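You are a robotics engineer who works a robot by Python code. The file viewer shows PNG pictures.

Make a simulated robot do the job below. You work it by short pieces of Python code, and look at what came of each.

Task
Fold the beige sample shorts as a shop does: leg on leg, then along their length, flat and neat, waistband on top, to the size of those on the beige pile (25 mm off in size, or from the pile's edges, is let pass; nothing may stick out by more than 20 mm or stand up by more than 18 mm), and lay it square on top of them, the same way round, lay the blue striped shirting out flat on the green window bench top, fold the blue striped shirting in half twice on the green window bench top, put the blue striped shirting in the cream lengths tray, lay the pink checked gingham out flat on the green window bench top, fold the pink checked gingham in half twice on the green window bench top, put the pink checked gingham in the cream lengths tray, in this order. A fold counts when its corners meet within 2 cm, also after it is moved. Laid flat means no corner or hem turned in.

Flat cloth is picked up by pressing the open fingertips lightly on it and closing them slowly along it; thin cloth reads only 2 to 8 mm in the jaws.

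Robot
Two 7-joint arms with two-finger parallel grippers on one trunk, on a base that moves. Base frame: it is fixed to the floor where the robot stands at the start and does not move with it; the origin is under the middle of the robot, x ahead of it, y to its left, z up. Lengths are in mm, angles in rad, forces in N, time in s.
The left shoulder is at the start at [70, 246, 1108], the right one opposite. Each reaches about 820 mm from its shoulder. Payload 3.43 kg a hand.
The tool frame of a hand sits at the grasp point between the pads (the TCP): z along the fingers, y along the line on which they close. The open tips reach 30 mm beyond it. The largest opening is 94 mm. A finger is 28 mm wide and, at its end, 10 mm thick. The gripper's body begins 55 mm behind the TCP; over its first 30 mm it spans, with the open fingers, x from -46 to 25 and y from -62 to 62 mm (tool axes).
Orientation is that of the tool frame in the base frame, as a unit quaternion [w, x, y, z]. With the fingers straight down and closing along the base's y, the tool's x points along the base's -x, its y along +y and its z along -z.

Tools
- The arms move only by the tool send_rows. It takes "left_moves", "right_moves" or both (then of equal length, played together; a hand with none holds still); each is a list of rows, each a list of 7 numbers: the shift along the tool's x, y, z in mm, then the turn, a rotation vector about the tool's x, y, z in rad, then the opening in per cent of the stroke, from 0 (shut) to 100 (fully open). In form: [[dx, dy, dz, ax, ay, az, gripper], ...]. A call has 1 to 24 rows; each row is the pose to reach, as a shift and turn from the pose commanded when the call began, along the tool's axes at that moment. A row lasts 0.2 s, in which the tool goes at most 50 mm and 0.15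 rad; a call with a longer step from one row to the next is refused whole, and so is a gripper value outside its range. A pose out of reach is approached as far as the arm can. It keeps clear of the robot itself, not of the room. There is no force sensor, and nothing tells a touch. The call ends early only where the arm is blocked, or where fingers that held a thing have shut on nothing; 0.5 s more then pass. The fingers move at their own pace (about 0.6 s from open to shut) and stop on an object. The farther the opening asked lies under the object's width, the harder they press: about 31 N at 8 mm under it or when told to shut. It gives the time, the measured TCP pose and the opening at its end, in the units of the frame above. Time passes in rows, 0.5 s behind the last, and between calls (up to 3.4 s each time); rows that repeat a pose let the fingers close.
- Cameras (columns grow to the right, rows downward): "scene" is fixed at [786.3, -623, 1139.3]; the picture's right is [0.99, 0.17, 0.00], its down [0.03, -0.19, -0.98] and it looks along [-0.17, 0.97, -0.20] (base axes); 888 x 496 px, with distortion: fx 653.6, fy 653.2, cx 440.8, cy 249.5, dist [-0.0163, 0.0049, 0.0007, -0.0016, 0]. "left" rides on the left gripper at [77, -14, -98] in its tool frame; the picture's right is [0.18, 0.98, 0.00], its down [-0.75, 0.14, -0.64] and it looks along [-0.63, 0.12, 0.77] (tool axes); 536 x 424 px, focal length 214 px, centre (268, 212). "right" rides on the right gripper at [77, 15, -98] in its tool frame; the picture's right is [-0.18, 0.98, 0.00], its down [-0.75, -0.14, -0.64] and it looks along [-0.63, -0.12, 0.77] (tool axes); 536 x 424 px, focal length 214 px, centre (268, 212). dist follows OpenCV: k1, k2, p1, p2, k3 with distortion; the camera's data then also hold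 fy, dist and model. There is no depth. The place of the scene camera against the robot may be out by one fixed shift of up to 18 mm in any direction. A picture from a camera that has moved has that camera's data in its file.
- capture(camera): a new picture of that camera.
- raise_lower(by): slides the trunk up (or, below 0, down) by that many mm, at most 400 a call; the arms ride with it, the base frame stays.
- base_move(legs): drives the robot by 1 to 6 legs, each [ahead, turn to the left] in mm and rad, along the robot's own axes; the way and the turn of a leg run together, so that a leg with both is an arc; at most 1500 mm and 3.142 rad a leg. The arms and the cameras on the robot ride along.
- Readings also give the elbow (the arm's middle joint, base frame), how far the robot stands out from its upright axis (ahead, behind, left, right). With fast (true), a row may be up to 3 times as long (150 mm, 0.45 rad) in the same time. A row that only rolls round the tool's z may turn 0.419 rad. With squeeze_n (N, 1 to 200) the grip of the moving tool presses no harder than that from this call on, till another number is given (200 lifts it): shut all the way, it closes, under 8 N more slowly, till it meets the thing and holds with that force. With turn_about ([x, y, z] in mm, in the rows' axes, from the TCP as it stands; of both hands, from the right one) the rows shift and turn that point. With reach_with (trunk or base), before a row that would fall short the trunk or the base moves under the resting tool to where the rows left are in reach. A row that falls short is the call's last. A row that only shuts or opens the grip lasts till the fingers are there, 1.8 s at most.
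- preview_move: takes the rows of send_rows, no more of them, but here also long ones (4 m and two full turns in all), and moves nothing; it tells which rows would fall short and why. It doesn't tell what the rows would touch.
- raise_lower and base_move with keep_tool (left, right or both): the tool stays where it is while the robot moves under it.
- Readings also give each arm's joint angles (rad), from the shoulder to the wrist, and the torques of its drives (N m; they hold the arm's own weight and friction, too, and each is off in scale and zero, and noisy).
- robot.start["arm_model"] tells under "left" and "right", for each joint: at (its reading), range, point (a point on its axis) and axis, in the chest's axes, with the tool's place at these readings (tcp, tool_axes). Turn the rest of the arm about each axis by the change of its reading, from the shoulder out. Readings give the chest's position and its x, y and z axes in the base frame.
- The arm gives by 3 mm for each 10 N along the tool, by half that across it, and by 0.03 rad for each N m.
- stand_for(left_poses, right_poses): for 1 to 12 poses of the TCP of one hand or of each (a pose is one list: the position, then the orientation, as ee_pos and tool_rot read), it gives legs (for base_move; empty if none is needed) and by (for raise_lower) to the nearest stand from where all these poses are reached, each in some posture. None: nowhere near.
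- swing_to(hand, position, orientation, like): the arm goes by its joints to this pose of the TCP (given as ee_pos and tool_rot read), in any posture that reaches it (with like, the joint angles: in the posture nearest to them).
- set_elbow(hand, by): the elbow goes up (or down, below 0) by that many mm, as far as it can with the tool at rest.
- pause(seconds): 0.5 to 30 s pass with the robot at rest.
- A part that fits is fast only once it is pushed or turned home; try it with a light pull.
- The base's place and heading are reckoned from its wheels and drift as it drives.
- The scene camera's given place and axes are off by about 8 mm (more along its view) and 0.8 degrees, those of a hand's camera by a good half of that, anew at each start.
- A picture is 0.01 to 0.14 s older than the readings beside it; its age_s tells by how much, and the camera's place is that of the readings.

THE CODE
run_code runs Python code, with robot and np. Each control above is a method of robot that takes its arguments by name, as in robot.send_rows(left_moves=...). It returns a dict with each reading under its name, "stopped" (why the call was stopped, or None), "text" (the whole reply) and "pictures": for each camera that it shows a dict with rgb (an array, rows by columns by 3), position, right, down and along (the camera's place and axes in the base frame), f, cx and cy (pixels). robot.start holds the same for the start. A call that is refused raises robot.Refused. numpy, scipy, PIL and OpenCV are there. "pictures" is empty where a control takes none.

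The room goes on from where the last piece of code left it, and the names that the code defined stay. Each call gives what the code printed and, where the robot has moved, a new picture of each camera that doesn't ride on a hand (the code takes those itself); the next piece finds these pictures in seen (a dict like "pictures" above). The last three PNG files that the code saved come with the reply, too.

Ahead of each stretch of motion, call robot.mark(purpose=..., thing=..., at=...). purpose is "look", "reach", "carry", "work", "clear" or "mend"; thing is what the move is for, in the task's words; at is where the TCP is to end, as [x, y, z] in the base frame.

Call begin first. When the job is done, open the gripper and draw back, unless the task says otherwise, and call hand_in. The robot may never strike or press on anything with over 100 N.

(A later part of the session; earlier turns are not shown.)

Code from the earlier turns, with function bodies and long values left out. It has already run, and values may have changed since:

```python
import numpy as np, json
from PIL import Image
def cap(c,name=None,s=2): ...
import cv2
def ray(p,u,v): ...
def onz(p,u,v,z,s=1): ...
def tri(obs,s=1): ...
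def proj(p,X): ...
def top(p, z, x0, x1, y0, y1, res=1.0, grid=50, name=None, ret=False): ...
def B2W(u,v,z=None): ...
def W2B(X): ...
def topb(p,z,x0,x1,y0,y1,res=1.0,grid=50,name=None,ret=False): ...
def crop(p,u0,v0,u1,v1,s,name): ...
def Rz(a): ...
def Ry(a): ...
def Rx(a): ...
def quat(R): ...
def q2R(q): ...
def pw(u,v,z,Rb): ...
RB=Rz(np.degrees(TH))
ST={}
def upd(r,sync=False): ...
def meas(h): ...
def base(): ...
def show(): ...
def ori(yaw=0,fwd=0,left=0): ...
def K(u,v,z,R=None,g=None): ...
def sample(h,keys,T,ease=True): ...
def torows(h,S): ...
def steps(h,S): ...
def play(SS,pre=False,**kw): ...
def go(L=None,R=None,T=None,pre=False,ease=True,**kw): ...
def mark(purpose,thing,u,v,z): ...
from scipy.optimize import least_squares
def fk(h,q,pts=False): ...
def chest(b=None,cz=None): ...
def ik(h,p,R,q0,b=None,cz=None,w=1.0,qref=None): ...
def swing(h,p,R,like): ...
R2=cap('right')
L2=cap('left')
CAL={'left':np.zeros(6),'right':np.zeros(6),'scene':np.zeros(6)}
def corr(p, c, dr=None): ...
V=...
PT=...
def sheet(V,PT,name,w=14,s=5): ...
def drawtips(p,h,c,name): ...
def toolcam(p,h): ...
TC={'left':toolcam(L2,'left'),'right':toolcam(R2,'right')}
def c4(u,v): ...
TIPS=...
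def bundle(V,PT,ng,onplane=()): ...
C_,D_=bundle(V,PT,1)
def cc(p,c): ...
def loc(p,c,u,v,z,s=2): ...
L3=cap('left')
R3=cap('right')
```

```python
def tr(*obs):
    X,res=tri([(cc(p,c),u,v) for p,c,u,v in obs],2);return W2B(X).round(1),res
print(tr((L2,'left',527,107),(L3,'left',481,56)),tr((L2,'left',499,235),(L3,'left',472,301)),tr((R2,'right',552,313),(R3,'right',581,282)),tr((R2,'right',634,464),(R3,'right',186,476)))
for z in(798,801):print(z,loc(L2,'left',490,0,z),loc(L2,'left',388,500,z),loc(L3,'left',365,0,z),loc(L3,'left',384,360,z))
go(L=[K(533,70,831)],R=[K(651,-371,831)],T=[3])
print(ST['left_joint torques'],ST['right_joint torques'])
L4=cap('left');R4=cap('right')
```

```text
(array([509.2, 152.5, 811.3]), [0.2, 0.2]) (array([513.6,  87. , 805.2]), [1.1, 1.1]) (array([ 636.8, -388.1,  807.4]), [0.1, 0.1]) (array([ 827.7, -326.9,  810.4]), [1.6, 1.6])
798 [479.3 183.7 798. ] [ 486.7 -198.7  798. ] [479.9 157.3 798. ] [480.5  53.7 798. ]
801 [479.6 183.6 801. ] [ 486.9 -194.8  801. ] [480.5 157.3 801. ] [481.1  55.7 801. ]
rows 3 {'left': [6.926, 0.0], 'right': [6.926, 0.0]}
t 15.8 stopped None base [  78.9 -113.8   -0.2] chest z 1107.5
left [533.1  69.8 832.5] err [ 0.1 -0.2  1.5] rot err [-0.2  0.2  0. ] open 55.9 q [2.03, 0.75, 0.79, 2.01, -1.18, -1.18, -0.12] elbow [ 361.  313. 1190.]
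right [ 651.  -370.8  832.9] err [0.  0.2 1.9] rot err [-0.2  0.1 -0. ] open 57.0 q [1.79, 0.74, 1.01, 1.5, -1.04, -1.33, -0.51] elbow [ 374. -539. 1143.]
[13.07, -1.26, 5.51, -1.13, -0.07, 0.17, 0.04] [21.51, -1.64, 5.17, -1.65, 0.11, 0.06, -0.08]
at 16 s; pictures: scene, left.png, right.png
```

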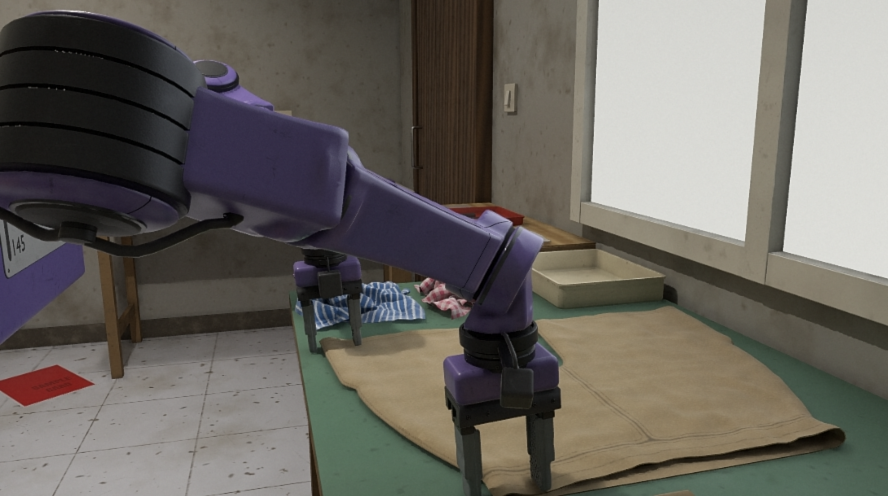

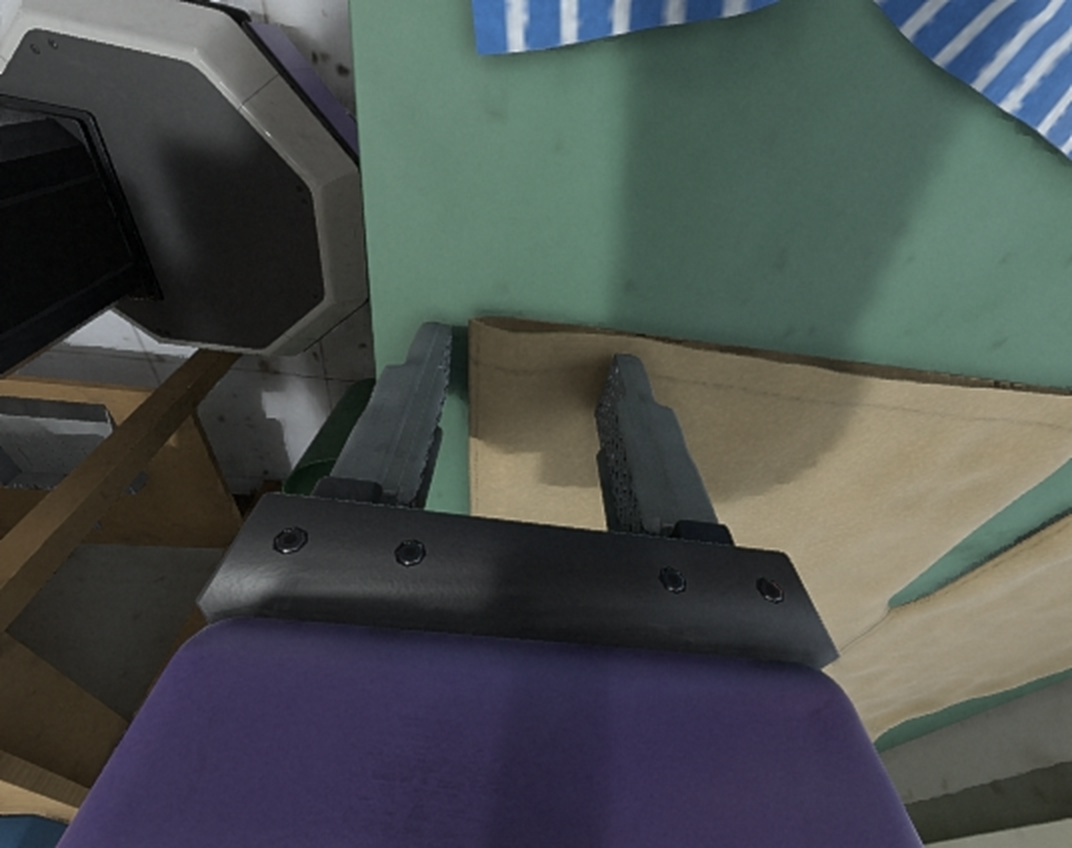

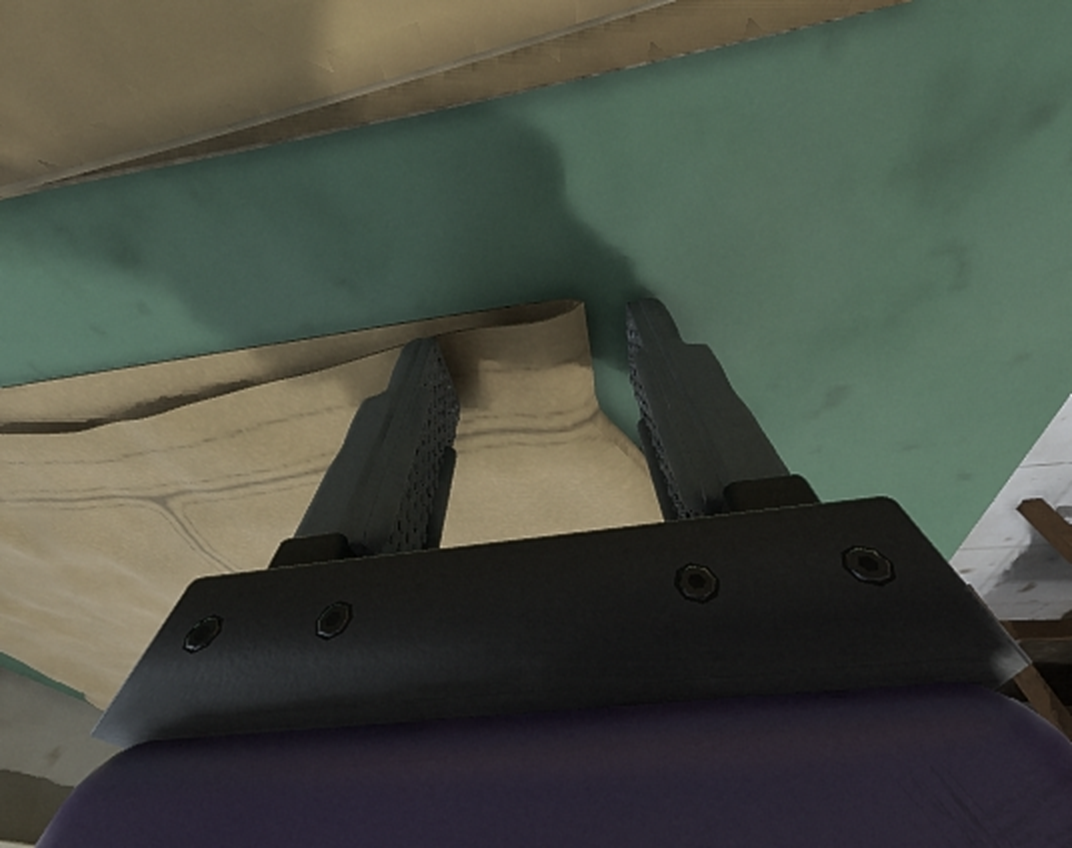

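```python
ZT=800.3
mark('work','beige sample shorts',533,70,830)
go(L=[K(533,70,829.5,None,0),K(533,70,829.5,None,0)],R=[K(651,-371,829.5,None,0),K(651,-371,829.5,None,0)],T=[9,1],ease=False)
L5=cap('left');R5=cap('right')
```

```text
rows 10 {'left': [0.167, 0.0], 'right': [0.167, 0.0]}
t 28.9 stopped None base [  78.9 -113.8   -0.2] chest z 1107.9
left [532.8  69.1 832. ] err [-0.2 -0.9  2.5] rot err [ 0.1 -0.4 -0.3] open 9.7 q [2.04, 0.75, 0.78, 2.01, -1.19, -1.17, -0.12] elbow [ 361.  311. 1191.]
right [ 650.  -370.4  832.8] err [-1.   0.6  3.3] rot err [ 0.1 -0.2 -0. ] open 6.5 q [1.77, 0.76, 1.04, 1.5, -1.05, -1.35, -0.5] elbow [ 373. -542. 1139.]
at 29 s; pictures: scene, left.png, right.png
```

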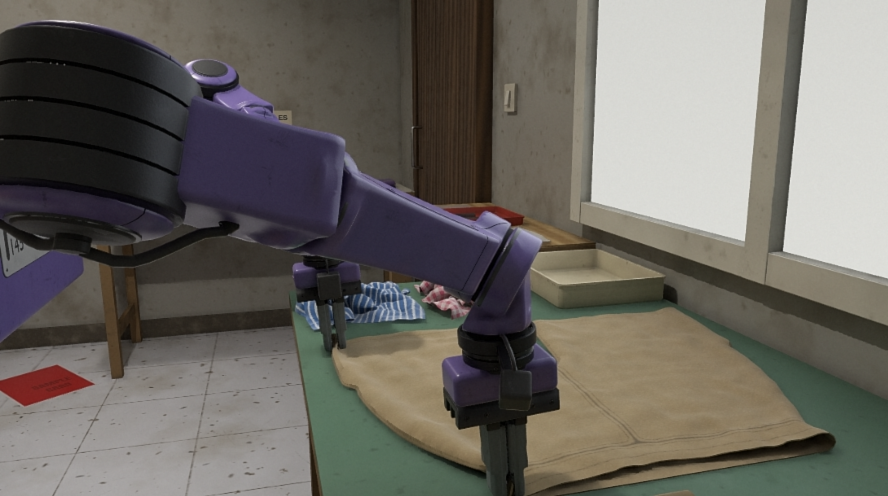

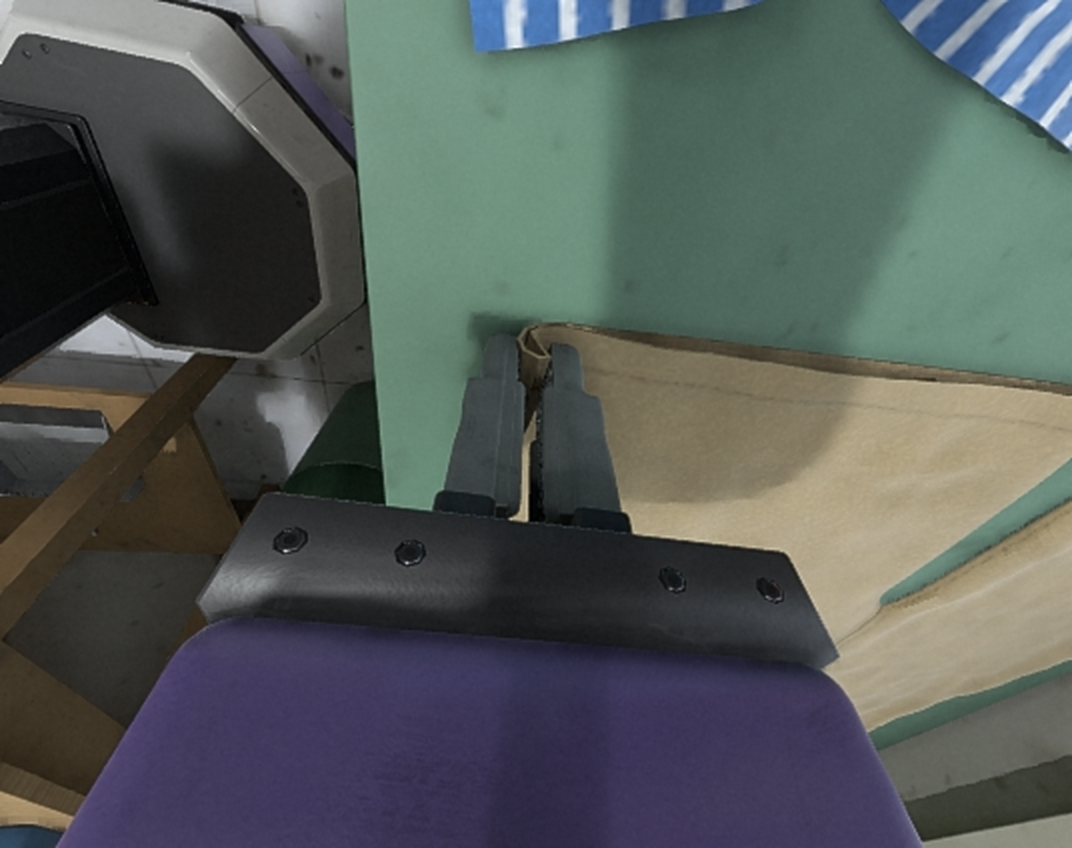

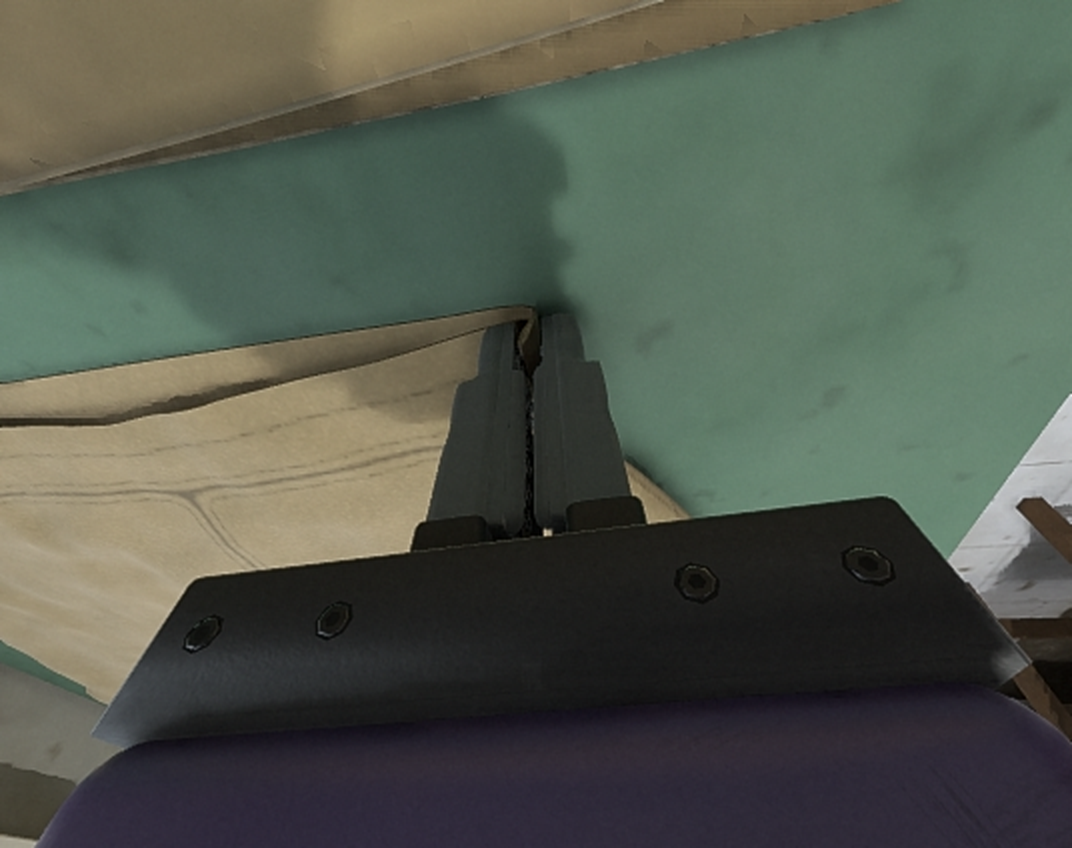

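```python
def TK(u,v,h,R,g=None):
    p=np.array([u,v,ZT+h])-30*R[:,2];return K(*p,R,g)
def tip(h):
    p,R=meas(h);t=p+30*R[:,2];t[2]-=ZT;return t.round(1)
Lk=[TK(535,70,35,ori(-90,4)),TK(455,70,85,ori(-90,-4)),TK(360,70,110,ori(-90,-16))]
Rk=[TK(653,-371,32,ori(90,4)),TK(573,-371,70,ori(90,4)),TK(478,-371,88,ori(90,4))]
r=go(L=Lk,R=Rk,T=[3,4,5],pre=True)
if 'short' not in r['text']:
    mark('work','beige sample shorts',368,70,940)
    go(L=Lk,R=Rk,T=[3,4,5])
    L6=cap('left');R6=cap('right')
```

```text
rows 12 {'left': [28.058, 0.05], 'right': [27.944, 0.0]}
every row is in reach
rows 12 {'left': [28.058, 0.05], 'right': [27.944, 0.0]}
t 31.8 stopped None base [  78.9 -113.8   -0.2] chest z 1108.2
left [368.3  69.9 938.6] err [ 0.  -0.1 -0.5] rot err [-0.1 -0.1 -0.1] open 9.5 q [2.44, 0.96, 0.75, 2.42, -0.56, -1.56, 0.02] elbow [ 284.  355. 1234.]
right [ 475.3 -370.4  918.2] err [-0.6  0.6 -0. ] rot err [ 0.1 -0.  -0. ] open 3.0 q [2.18, 1.24, 0.92, 2.29, -1.04, -1.62, -0.1] elbow [ 253. -628. 1161.]
at 32 s; pictures: scene, left.png, right.png
```

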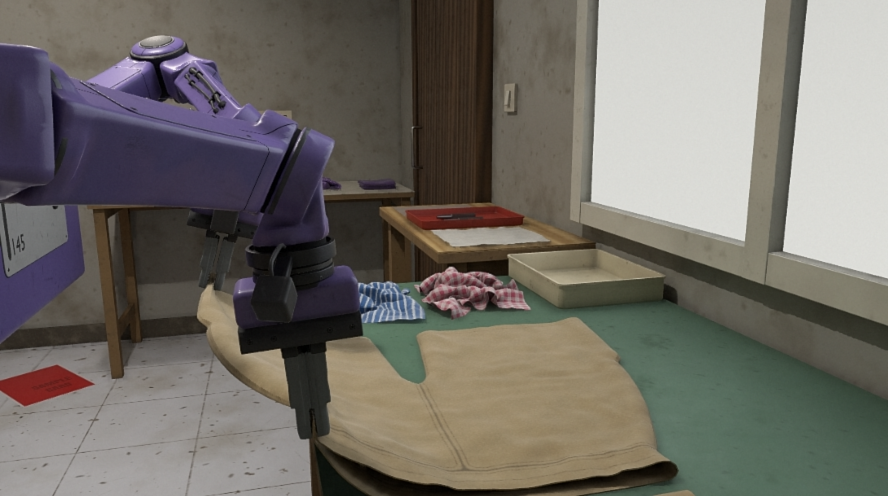

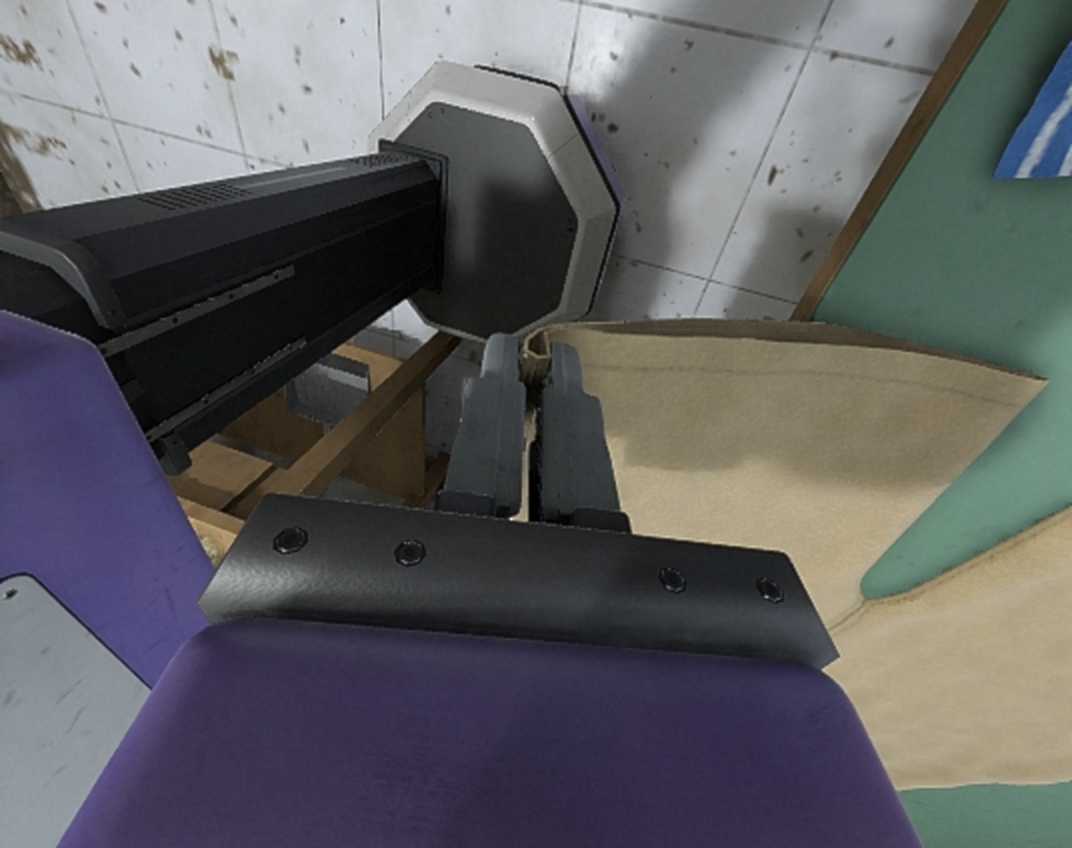

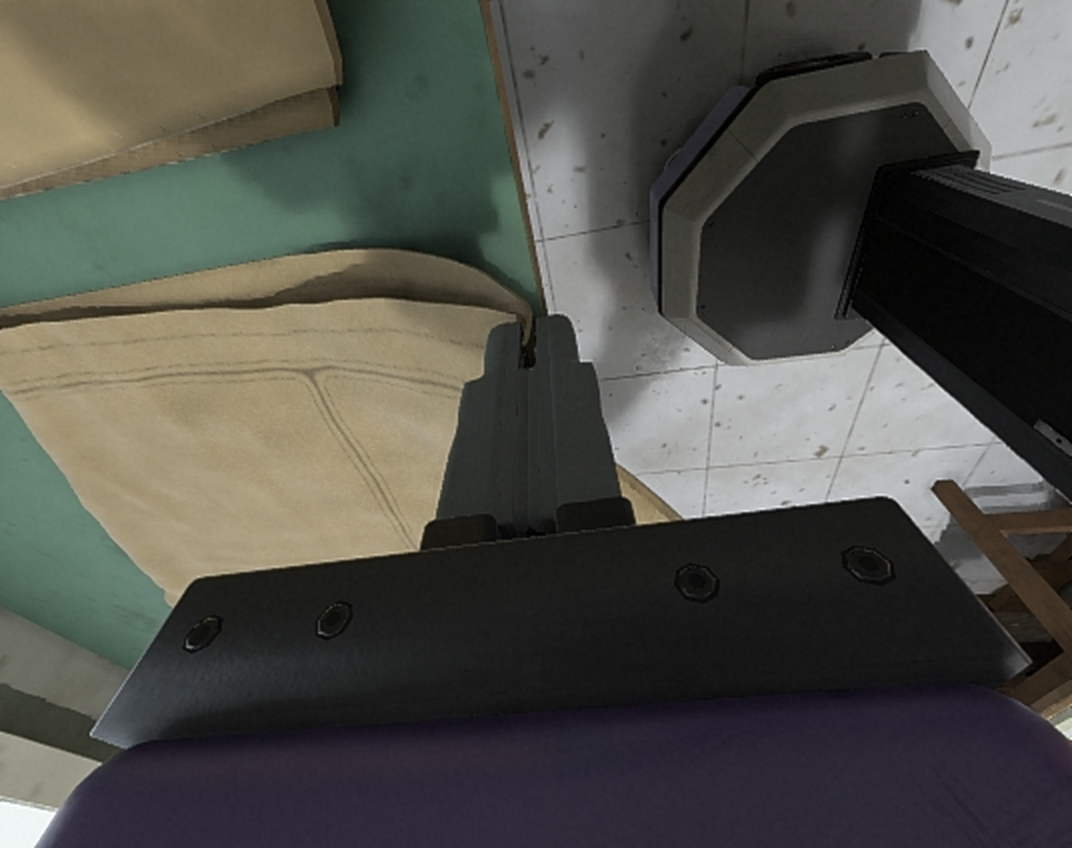

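```python
DR=D_[1].copy()   # odometry -> true: rotate by DR[2] about the origin, then shift
def sc(p=None):
    q=corr(seen['scene'] if p is None else p,CAL['scene']);Rr=Rz(DR[2]).T
    q['position']=Rr@(q['position']-np.r_[DR[:2],0])
    for k in('right','down','along'):q[k]=Rr@q[k]
    return q
topb(sc(),805,450,1100,-500,250,0.7,50,'a')
topb(cc(R6,'right'),808,450,1100,-500,250,0.7,50,'b')
crop(R6,200,120,330,220,8,'c')
for px in((881,147),(838,316)):print(loc(R6,'right',*px,200))
for px in((447,157),(441,292)):print(loc(L6,'left',*px,200))
print(loc(R6,'right',665,227,200),loc(L6,'left',607,207,200))
print(tr((R6,'right',881,166),(L6,'left',441,292)),tr((R6,'right',838,316),(L6,'left',447,157)))
```

```text
[   8.8 -249.7  200. ]
[  0.2  33.9 200. ]
[  2.6  -5.3 200. ]
[   2.4 -264.9  200. ]
[ 327.9 -185.4  200. ] [308.7 -15.3 200. ]
(array([  29.1, -237.3,  253.8]), [2.0, 2.0]) (array([ 27.1,   4.5, 250.2]), [1.5, 1.5])
at 32 s; pictures: a.png, b.png, c.png
```

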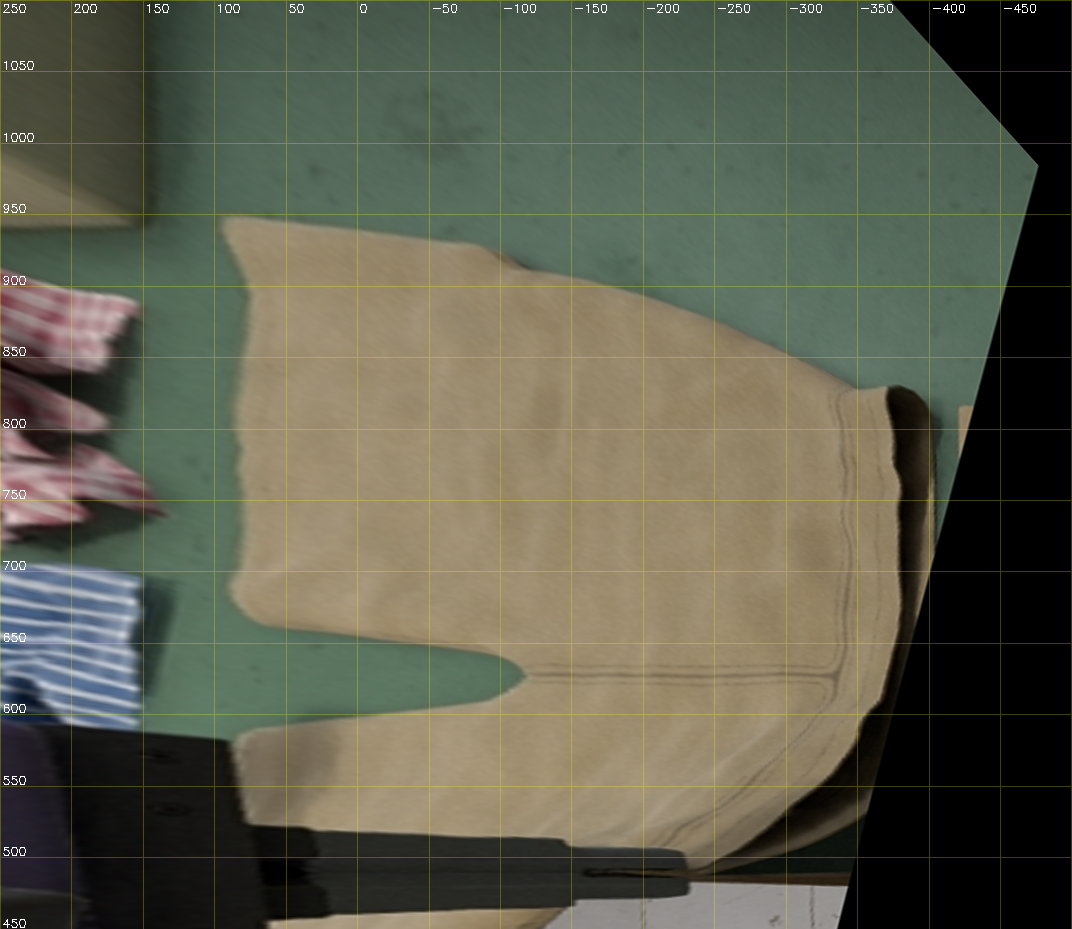

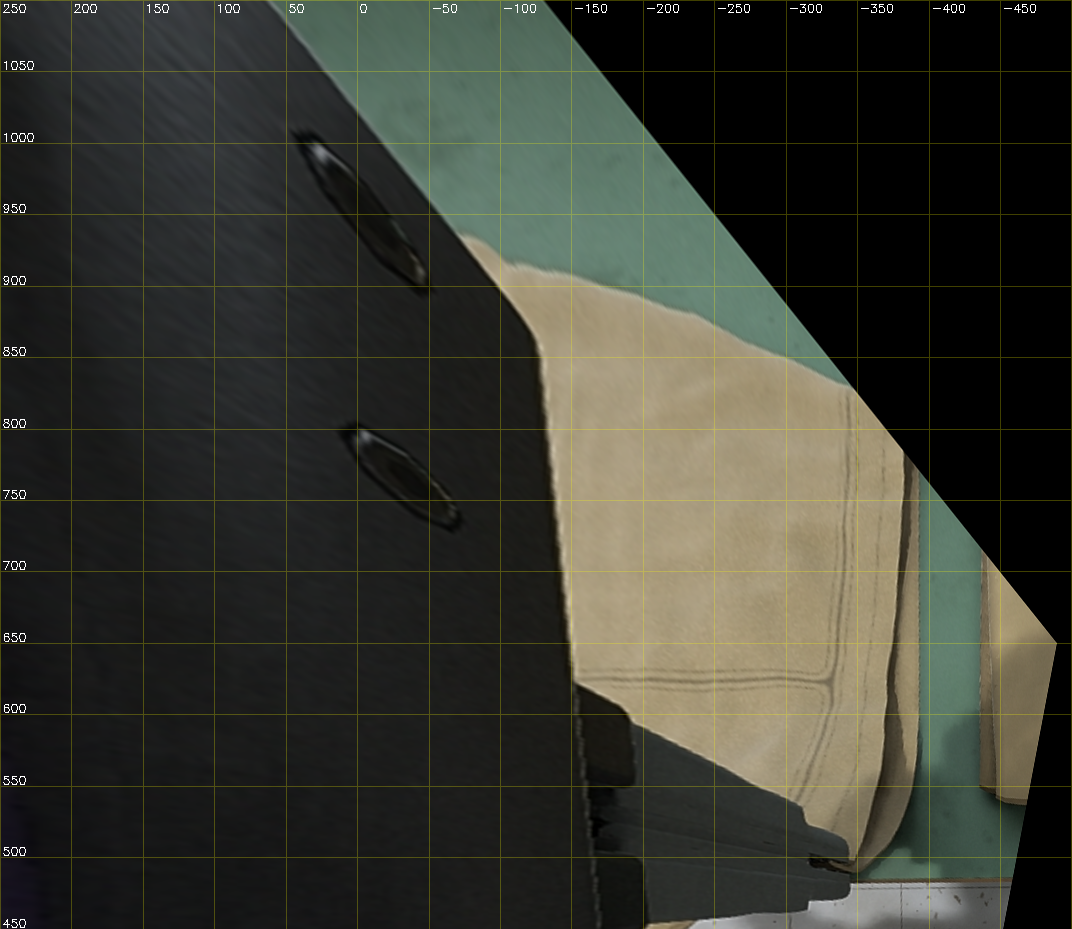

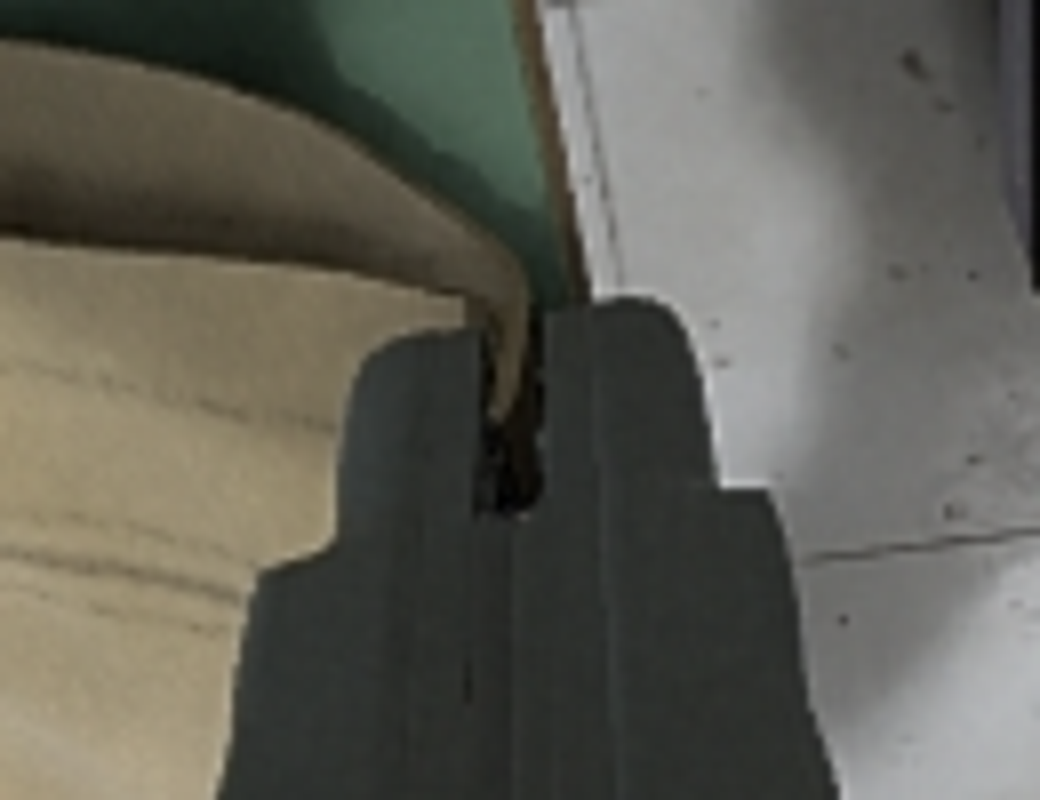

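```python
mark('work','beige sample shorts',745,68,1055)
go(L=[TK(425,69,185,ori(-90,-8)),TK(505,68,225,ori(-90,0))],R=[TK(488,-370,108,ori(90,2)),TK(505,-369,120,ori(90,0))],T=[4,4])
r=robot.base_move(legs=[[240,0]]);upd(r,True);show()
L7=cap('left');R7=cap('right')
```

```text
rows 8 {'left': [27.585, 0.041], 'right': [6.495, 0.01]}
t 34.5 stopped None base [  78.8 -113.7   -0.2] chest z 1107.9
left [ 505.1   68.3 1055.1] err [ 0.1  0.3 -0.2] rot err [ 0.1  0.2 -0.1] open 9.5 q [2.53, 0.8, 0.9, 2.0, -0.44, -1.72, -0.11] elbow [ 289.  323. 1275.]
right [ 504.5 -368.6  950.4] err [-0.5  0.4  0.1] rot err [-0.1 -0.2  0. ] open 3.0 q [2.22, 1.11, 0.96, 2.12, -0.83, -1.7, -0.15] elbow [ 276. -611. 1185.]
t 36.6 stopped None base [ 317.  -115.8   -0. ] chest z 1107.9
left [ 742.    66.2 1056.1] err [0. 0. 0.] rot err [0. 0. 0.] open 9.5 q [2.53, 0.81, 0.91, 2.01, -0.45, -1.72, -0.11] elbow [ 527.  323. 1275.]
right [ 742.6 -370.5  951.1] err [0. 0. 0.] rot err [0. 0. 0.] open 3.0 q [2.22, 1.11, 0.96, 2.12, -0.83, -1.7, -0.15] elbow [ 516. -612. 1185.]
at 38 s; pictures: scene, left.png, right.png
```

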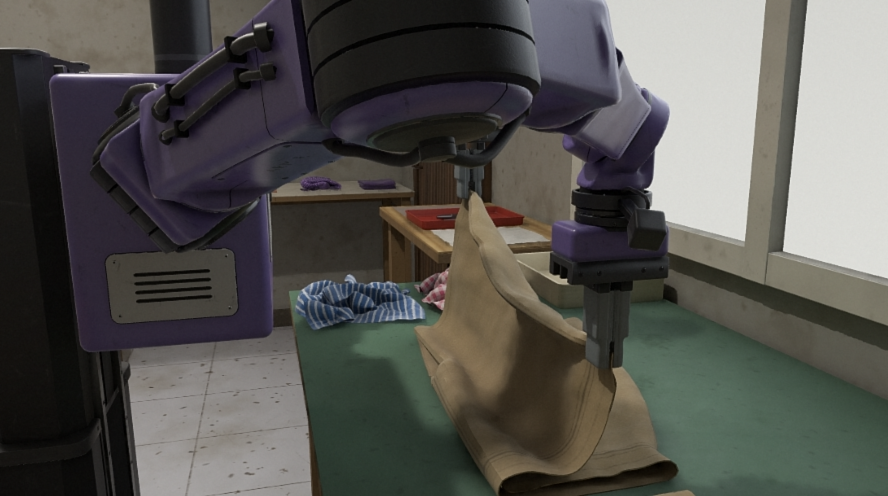

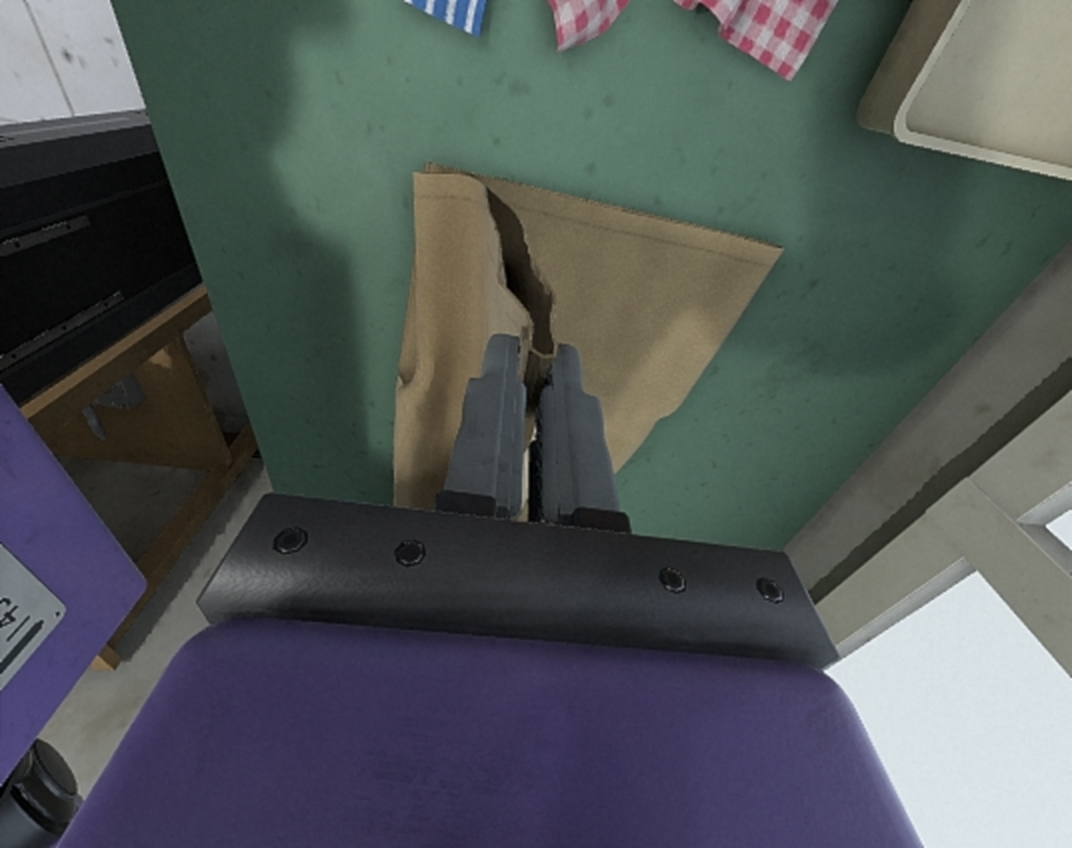

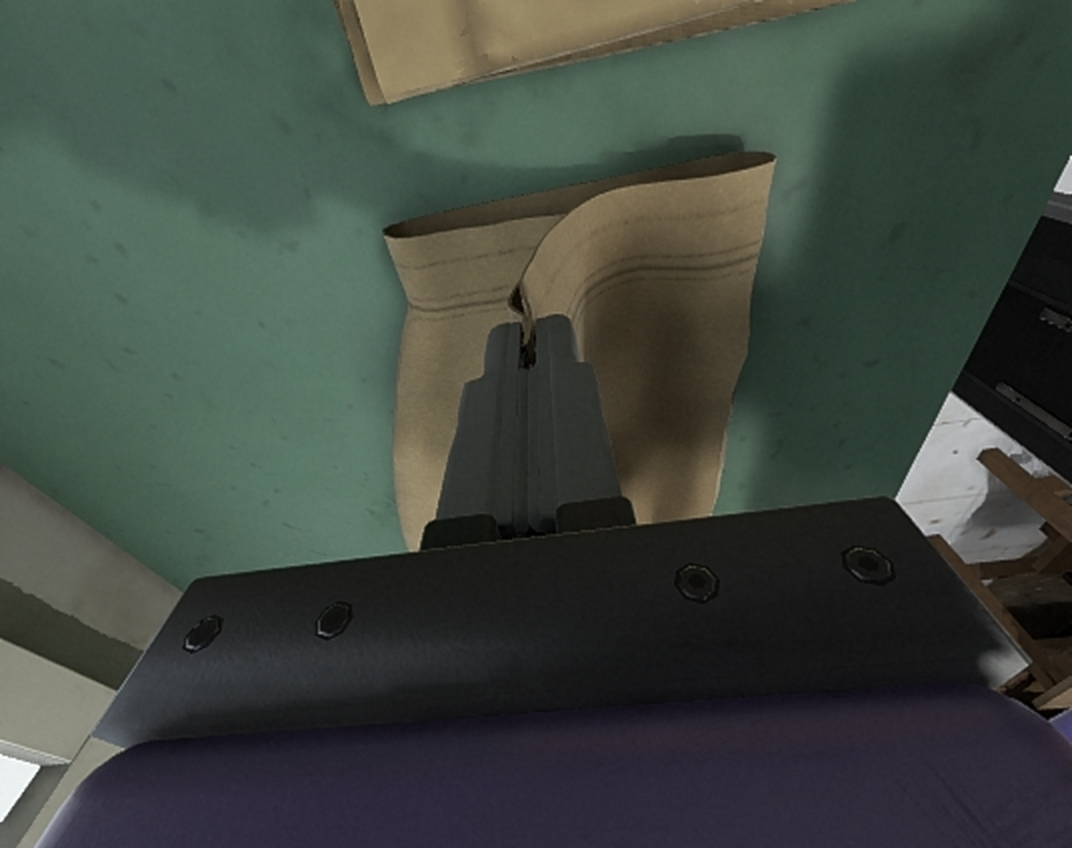

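```python
print('far hem',loc(L7,'left',783,248,804),'inner low',loc(L7,'left',427,163,803),'inner top',loc(L7,'left',414,173,808),'far waist',loc(R7,'right',384,232,807),'spine',loc(R7,'right',775,157,812))
print('pile corner',loc(R7,'right',385,103,823),loc(R7,'right',370,105,812))
a=loc(L7,'left',783,248,804);b=loc(R7,'right',384,232,807)
Lk=[TK(835,a[1]-17,140,ori(-90,-6)),TK(a[0]-38,a[1]-17,40,ori(-90,-14))]
Rk=[TK(768,b[1]+19,85,ori(90,-10)),TK(b[0]-30,b[1]+19,36,ori(90,-20))]
r=go(L=Lk,R=Rk,T=[5,5],pre=True)
if 'short' not in r['text']:
    mark('work','beige sample shorts',a[0]-20,a[1]-17,840)
    go(L=Lk,R=Rk,T=[5,5])
    L8=cap('left');R8=cap('right')
```

```text
far hem [946.2  75.  804. ] inner low [666.   82.4 803. ] inner top [658.   75.5 808. ] far waist [ 819.3 -389.5  807. ] spine [ 631.4 -388.8  812. ]
pile corner [ 793.1 -438.9  823. ] [ 802.7 -439.4  812. ]
rows 10 {'left': [30.254, 0.033], 'right': [13.448, 0.042]}
every row is in reach
rows 10 {'left': [30.254, 0.033], 'right': [13.448, 0.042]}
t 40.2 stopped None base [ 317.1 -115.7   -0. ] chest z 1107.6
left [916.9  57.4 868.1] err [ 1.4 -0.6 -1.3] rot err [ 0.   0.1 -0.3] open 9.5 q [1.78, 0.29, 0.9, 0.95, -0.37, -1.74, -0.57] elbow [ 670.  188. 1150.]
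right [ 801.1 -370.9  864. ] err [ 1.5 -0.4 -0.5] rot err [ 0.1 -0.2  0. ] open 3.0 q [1.91, 0.75, 0.92, 1.57, -0.55, -1.74, -0.42] elbow [ 606. -545. 1167.]
at 41 s; pictures: scene, left.png, right.png
```

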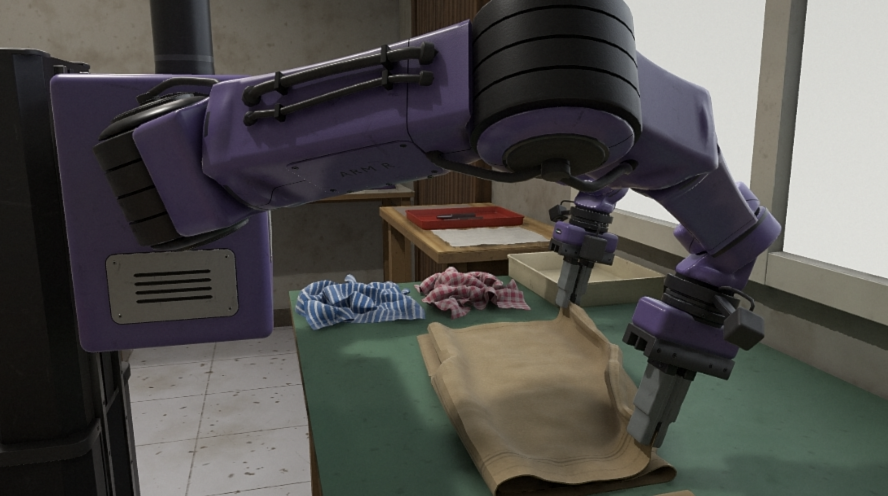

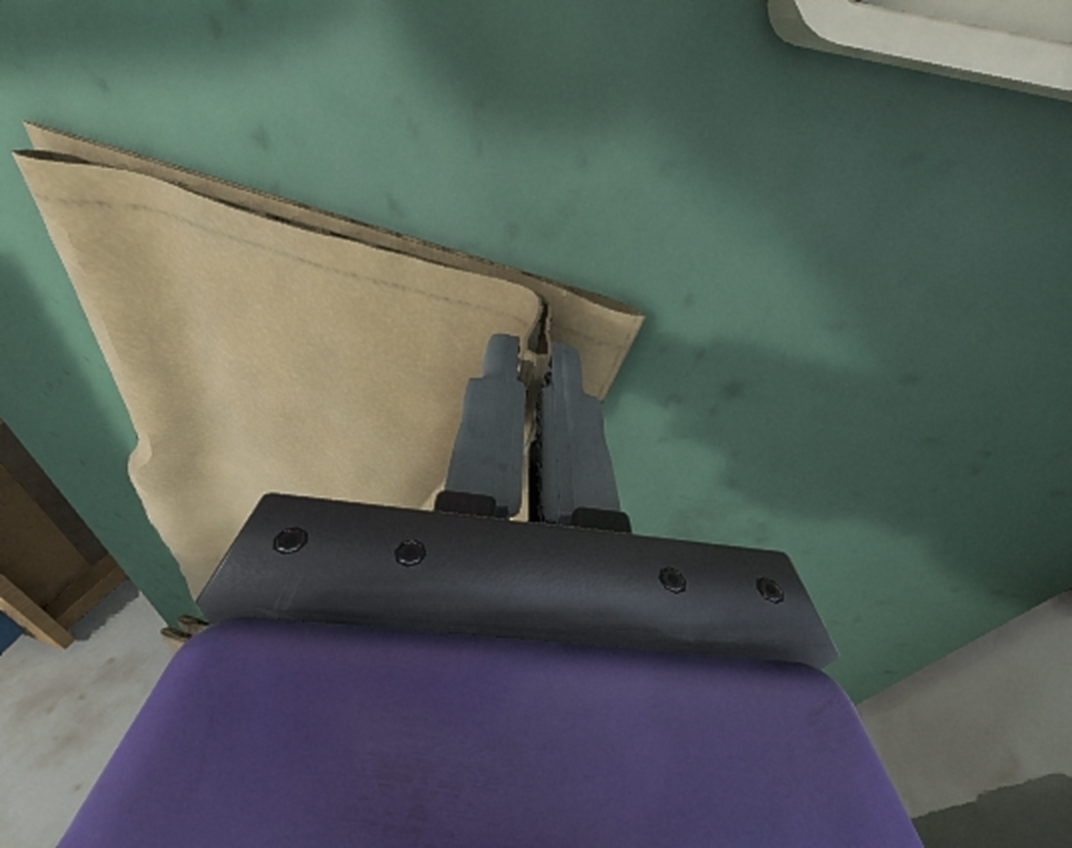

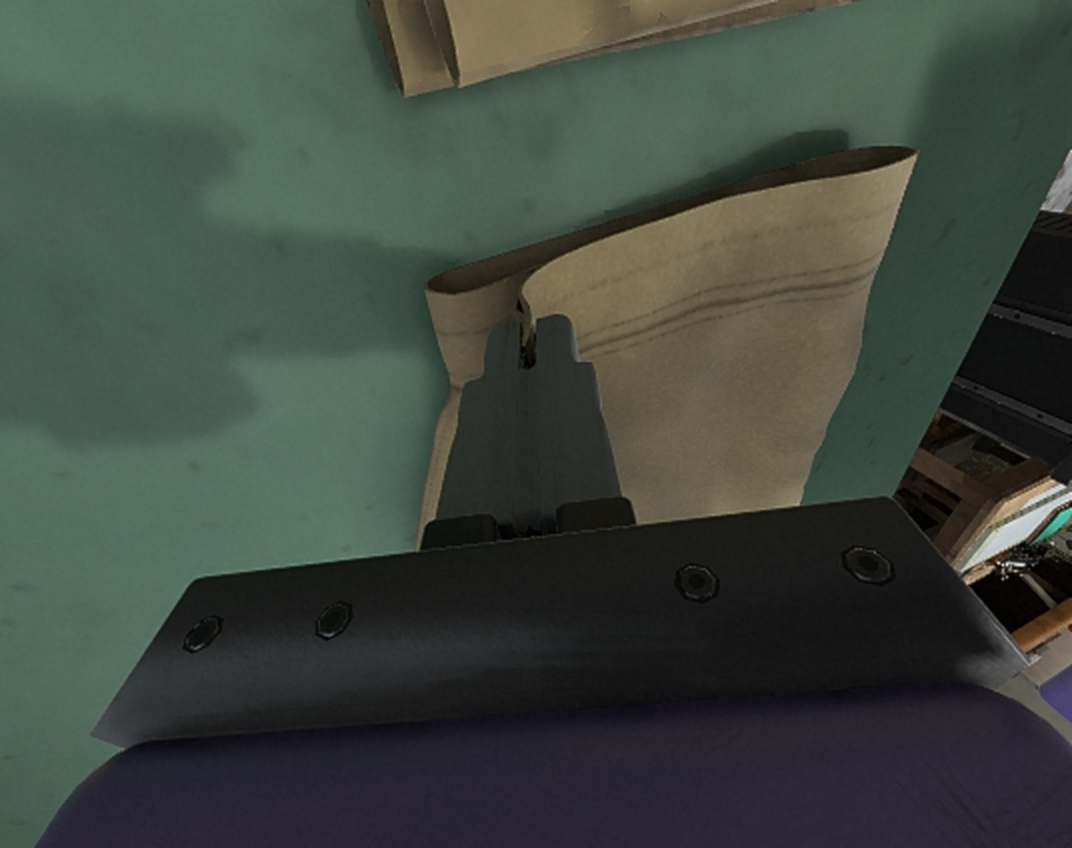

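```python
print('far hem',loc(L8,'left',645,316,804),'inner low',loc(L8,'left',23,122,803),'inner top',loc(L8,'left',12,152,808),'far waist',loc(R8,'right',424,288,807),'spine',loc(R8,'right',918,151,812))
print(tip('left'),tip('right'))
go(L=[TK(924,62,26,ori(-90,-14)),TK(932,63,14,ori(-90,-14))],R=[TK(802,-370,28,ori(90,-22)),TK(809,-370,18,ori(90,-24))],T=[2,2])
L9=cap('left');R9=cap('right')
```

```text
far hem [945.3  74.7 804. ] inner low [667.5  83.  803. ] inner top [660.4  70.7 808. ] far waist [ 816.1 -391.4  807. ] spine [ 615.7 -386.6  812. ]
[909.5  57.4  38.7] [ 790.9 -370.9   35.5]
rows 4 {'left': [11.204, 0.0], 'right': [8.504, 0.02]}
t 43.0 stopped None base [ 317.1 -115.7   -0. ] chest z 1107.3
left [940.3  62.3 842.4] err [ 1.  -0.7 -1. ] rot err [ 0.   0.1 -0.3] open 9.5 q [1.66, 0.18, 0.91, 0.68, -0.34, -1.79, -0.66] elbow [ 677.  158. 1115.]
right [ 822.5 -369.7  845.2] err [ 1.3  0.3 -0.5] rot err [ 0.1 -0.1  0.1] open 3.0 q [1.81, 0.65, 0.94, 1.37, -0.46, -1.82, -0.46] elbow [ 628. -520. 1148.]
at 43 s; pictures: scene, left.png, right.png
```

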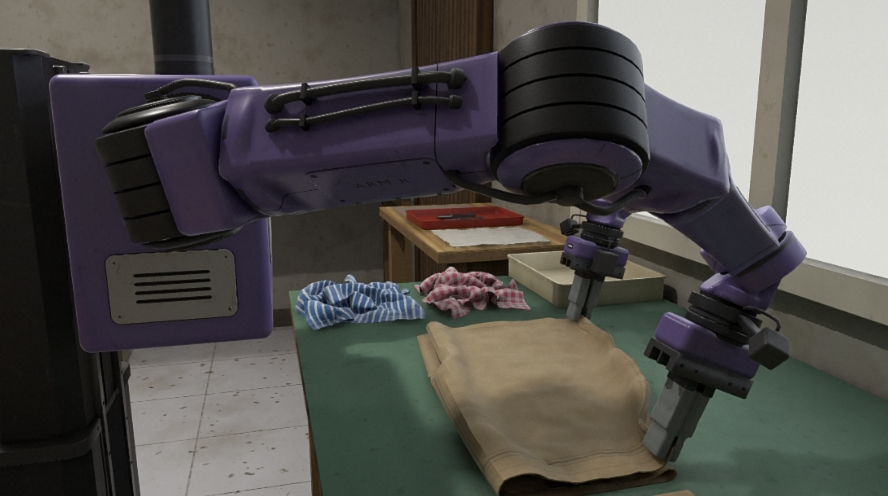

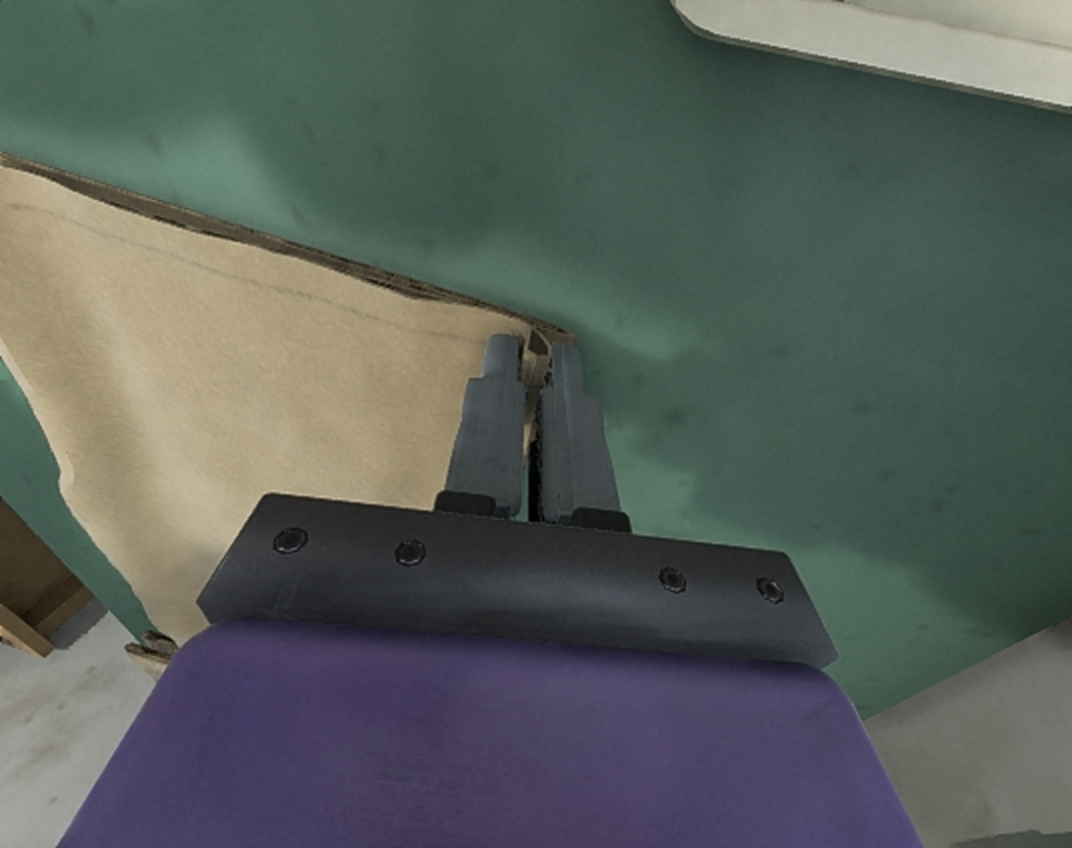

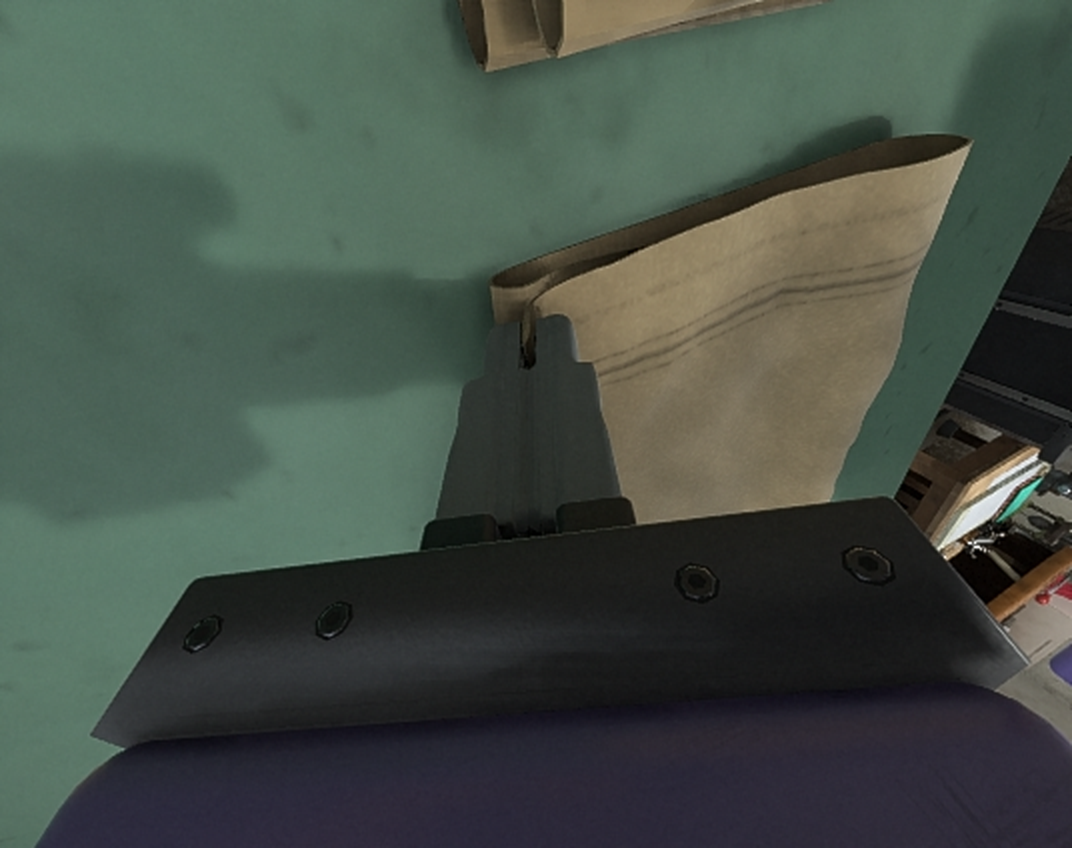

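```python
mark('clear','beige sample shorts',800,-40,1000)
go(L=[TK(932,63,16,ori(-90,-14),44),TK(925,60,70,ori(-90,-8),50),TK(760,-90,190,ori(-75,0),56)],
   R=[TK(809,-370,22,ori(90,-24),40),TK(812,-370,70,ori(95,-16),46),TK(812,-365,150,ori(130,0),56)],T=[3,3,7])
L10=cap('left');R10=cap('right')
```

```text
rows 13 {'left': [47.883, 0.051], 'right': [20.159, 0.117]}
t 46.6 stopped None base [ 317.1 -115.7   -0. ] chest z 1107.5
left [ 761.5  -89.8 1019.6] err [ 1.5  0.2 -0.7] rot err [ 0.1  0.4 -0. ] open 54.3 q [2.38, 0.28, 0.98, 1.75, -0.39, -1.46, 0.2] elbow [ 595.  186. 1303.]
right [ 814.1 -364.8  979.5] err [ 2.1  0.2 -0.8] rot err [-0.1  0.1 -0.1] open 56.2 q [2.06, 0.95, 1.15, 1.82, -0.74, -1.81, -0.91] elbow [ 560. -583. 1187.]
at 47 s; pictures: scene, left.png, right.png
```

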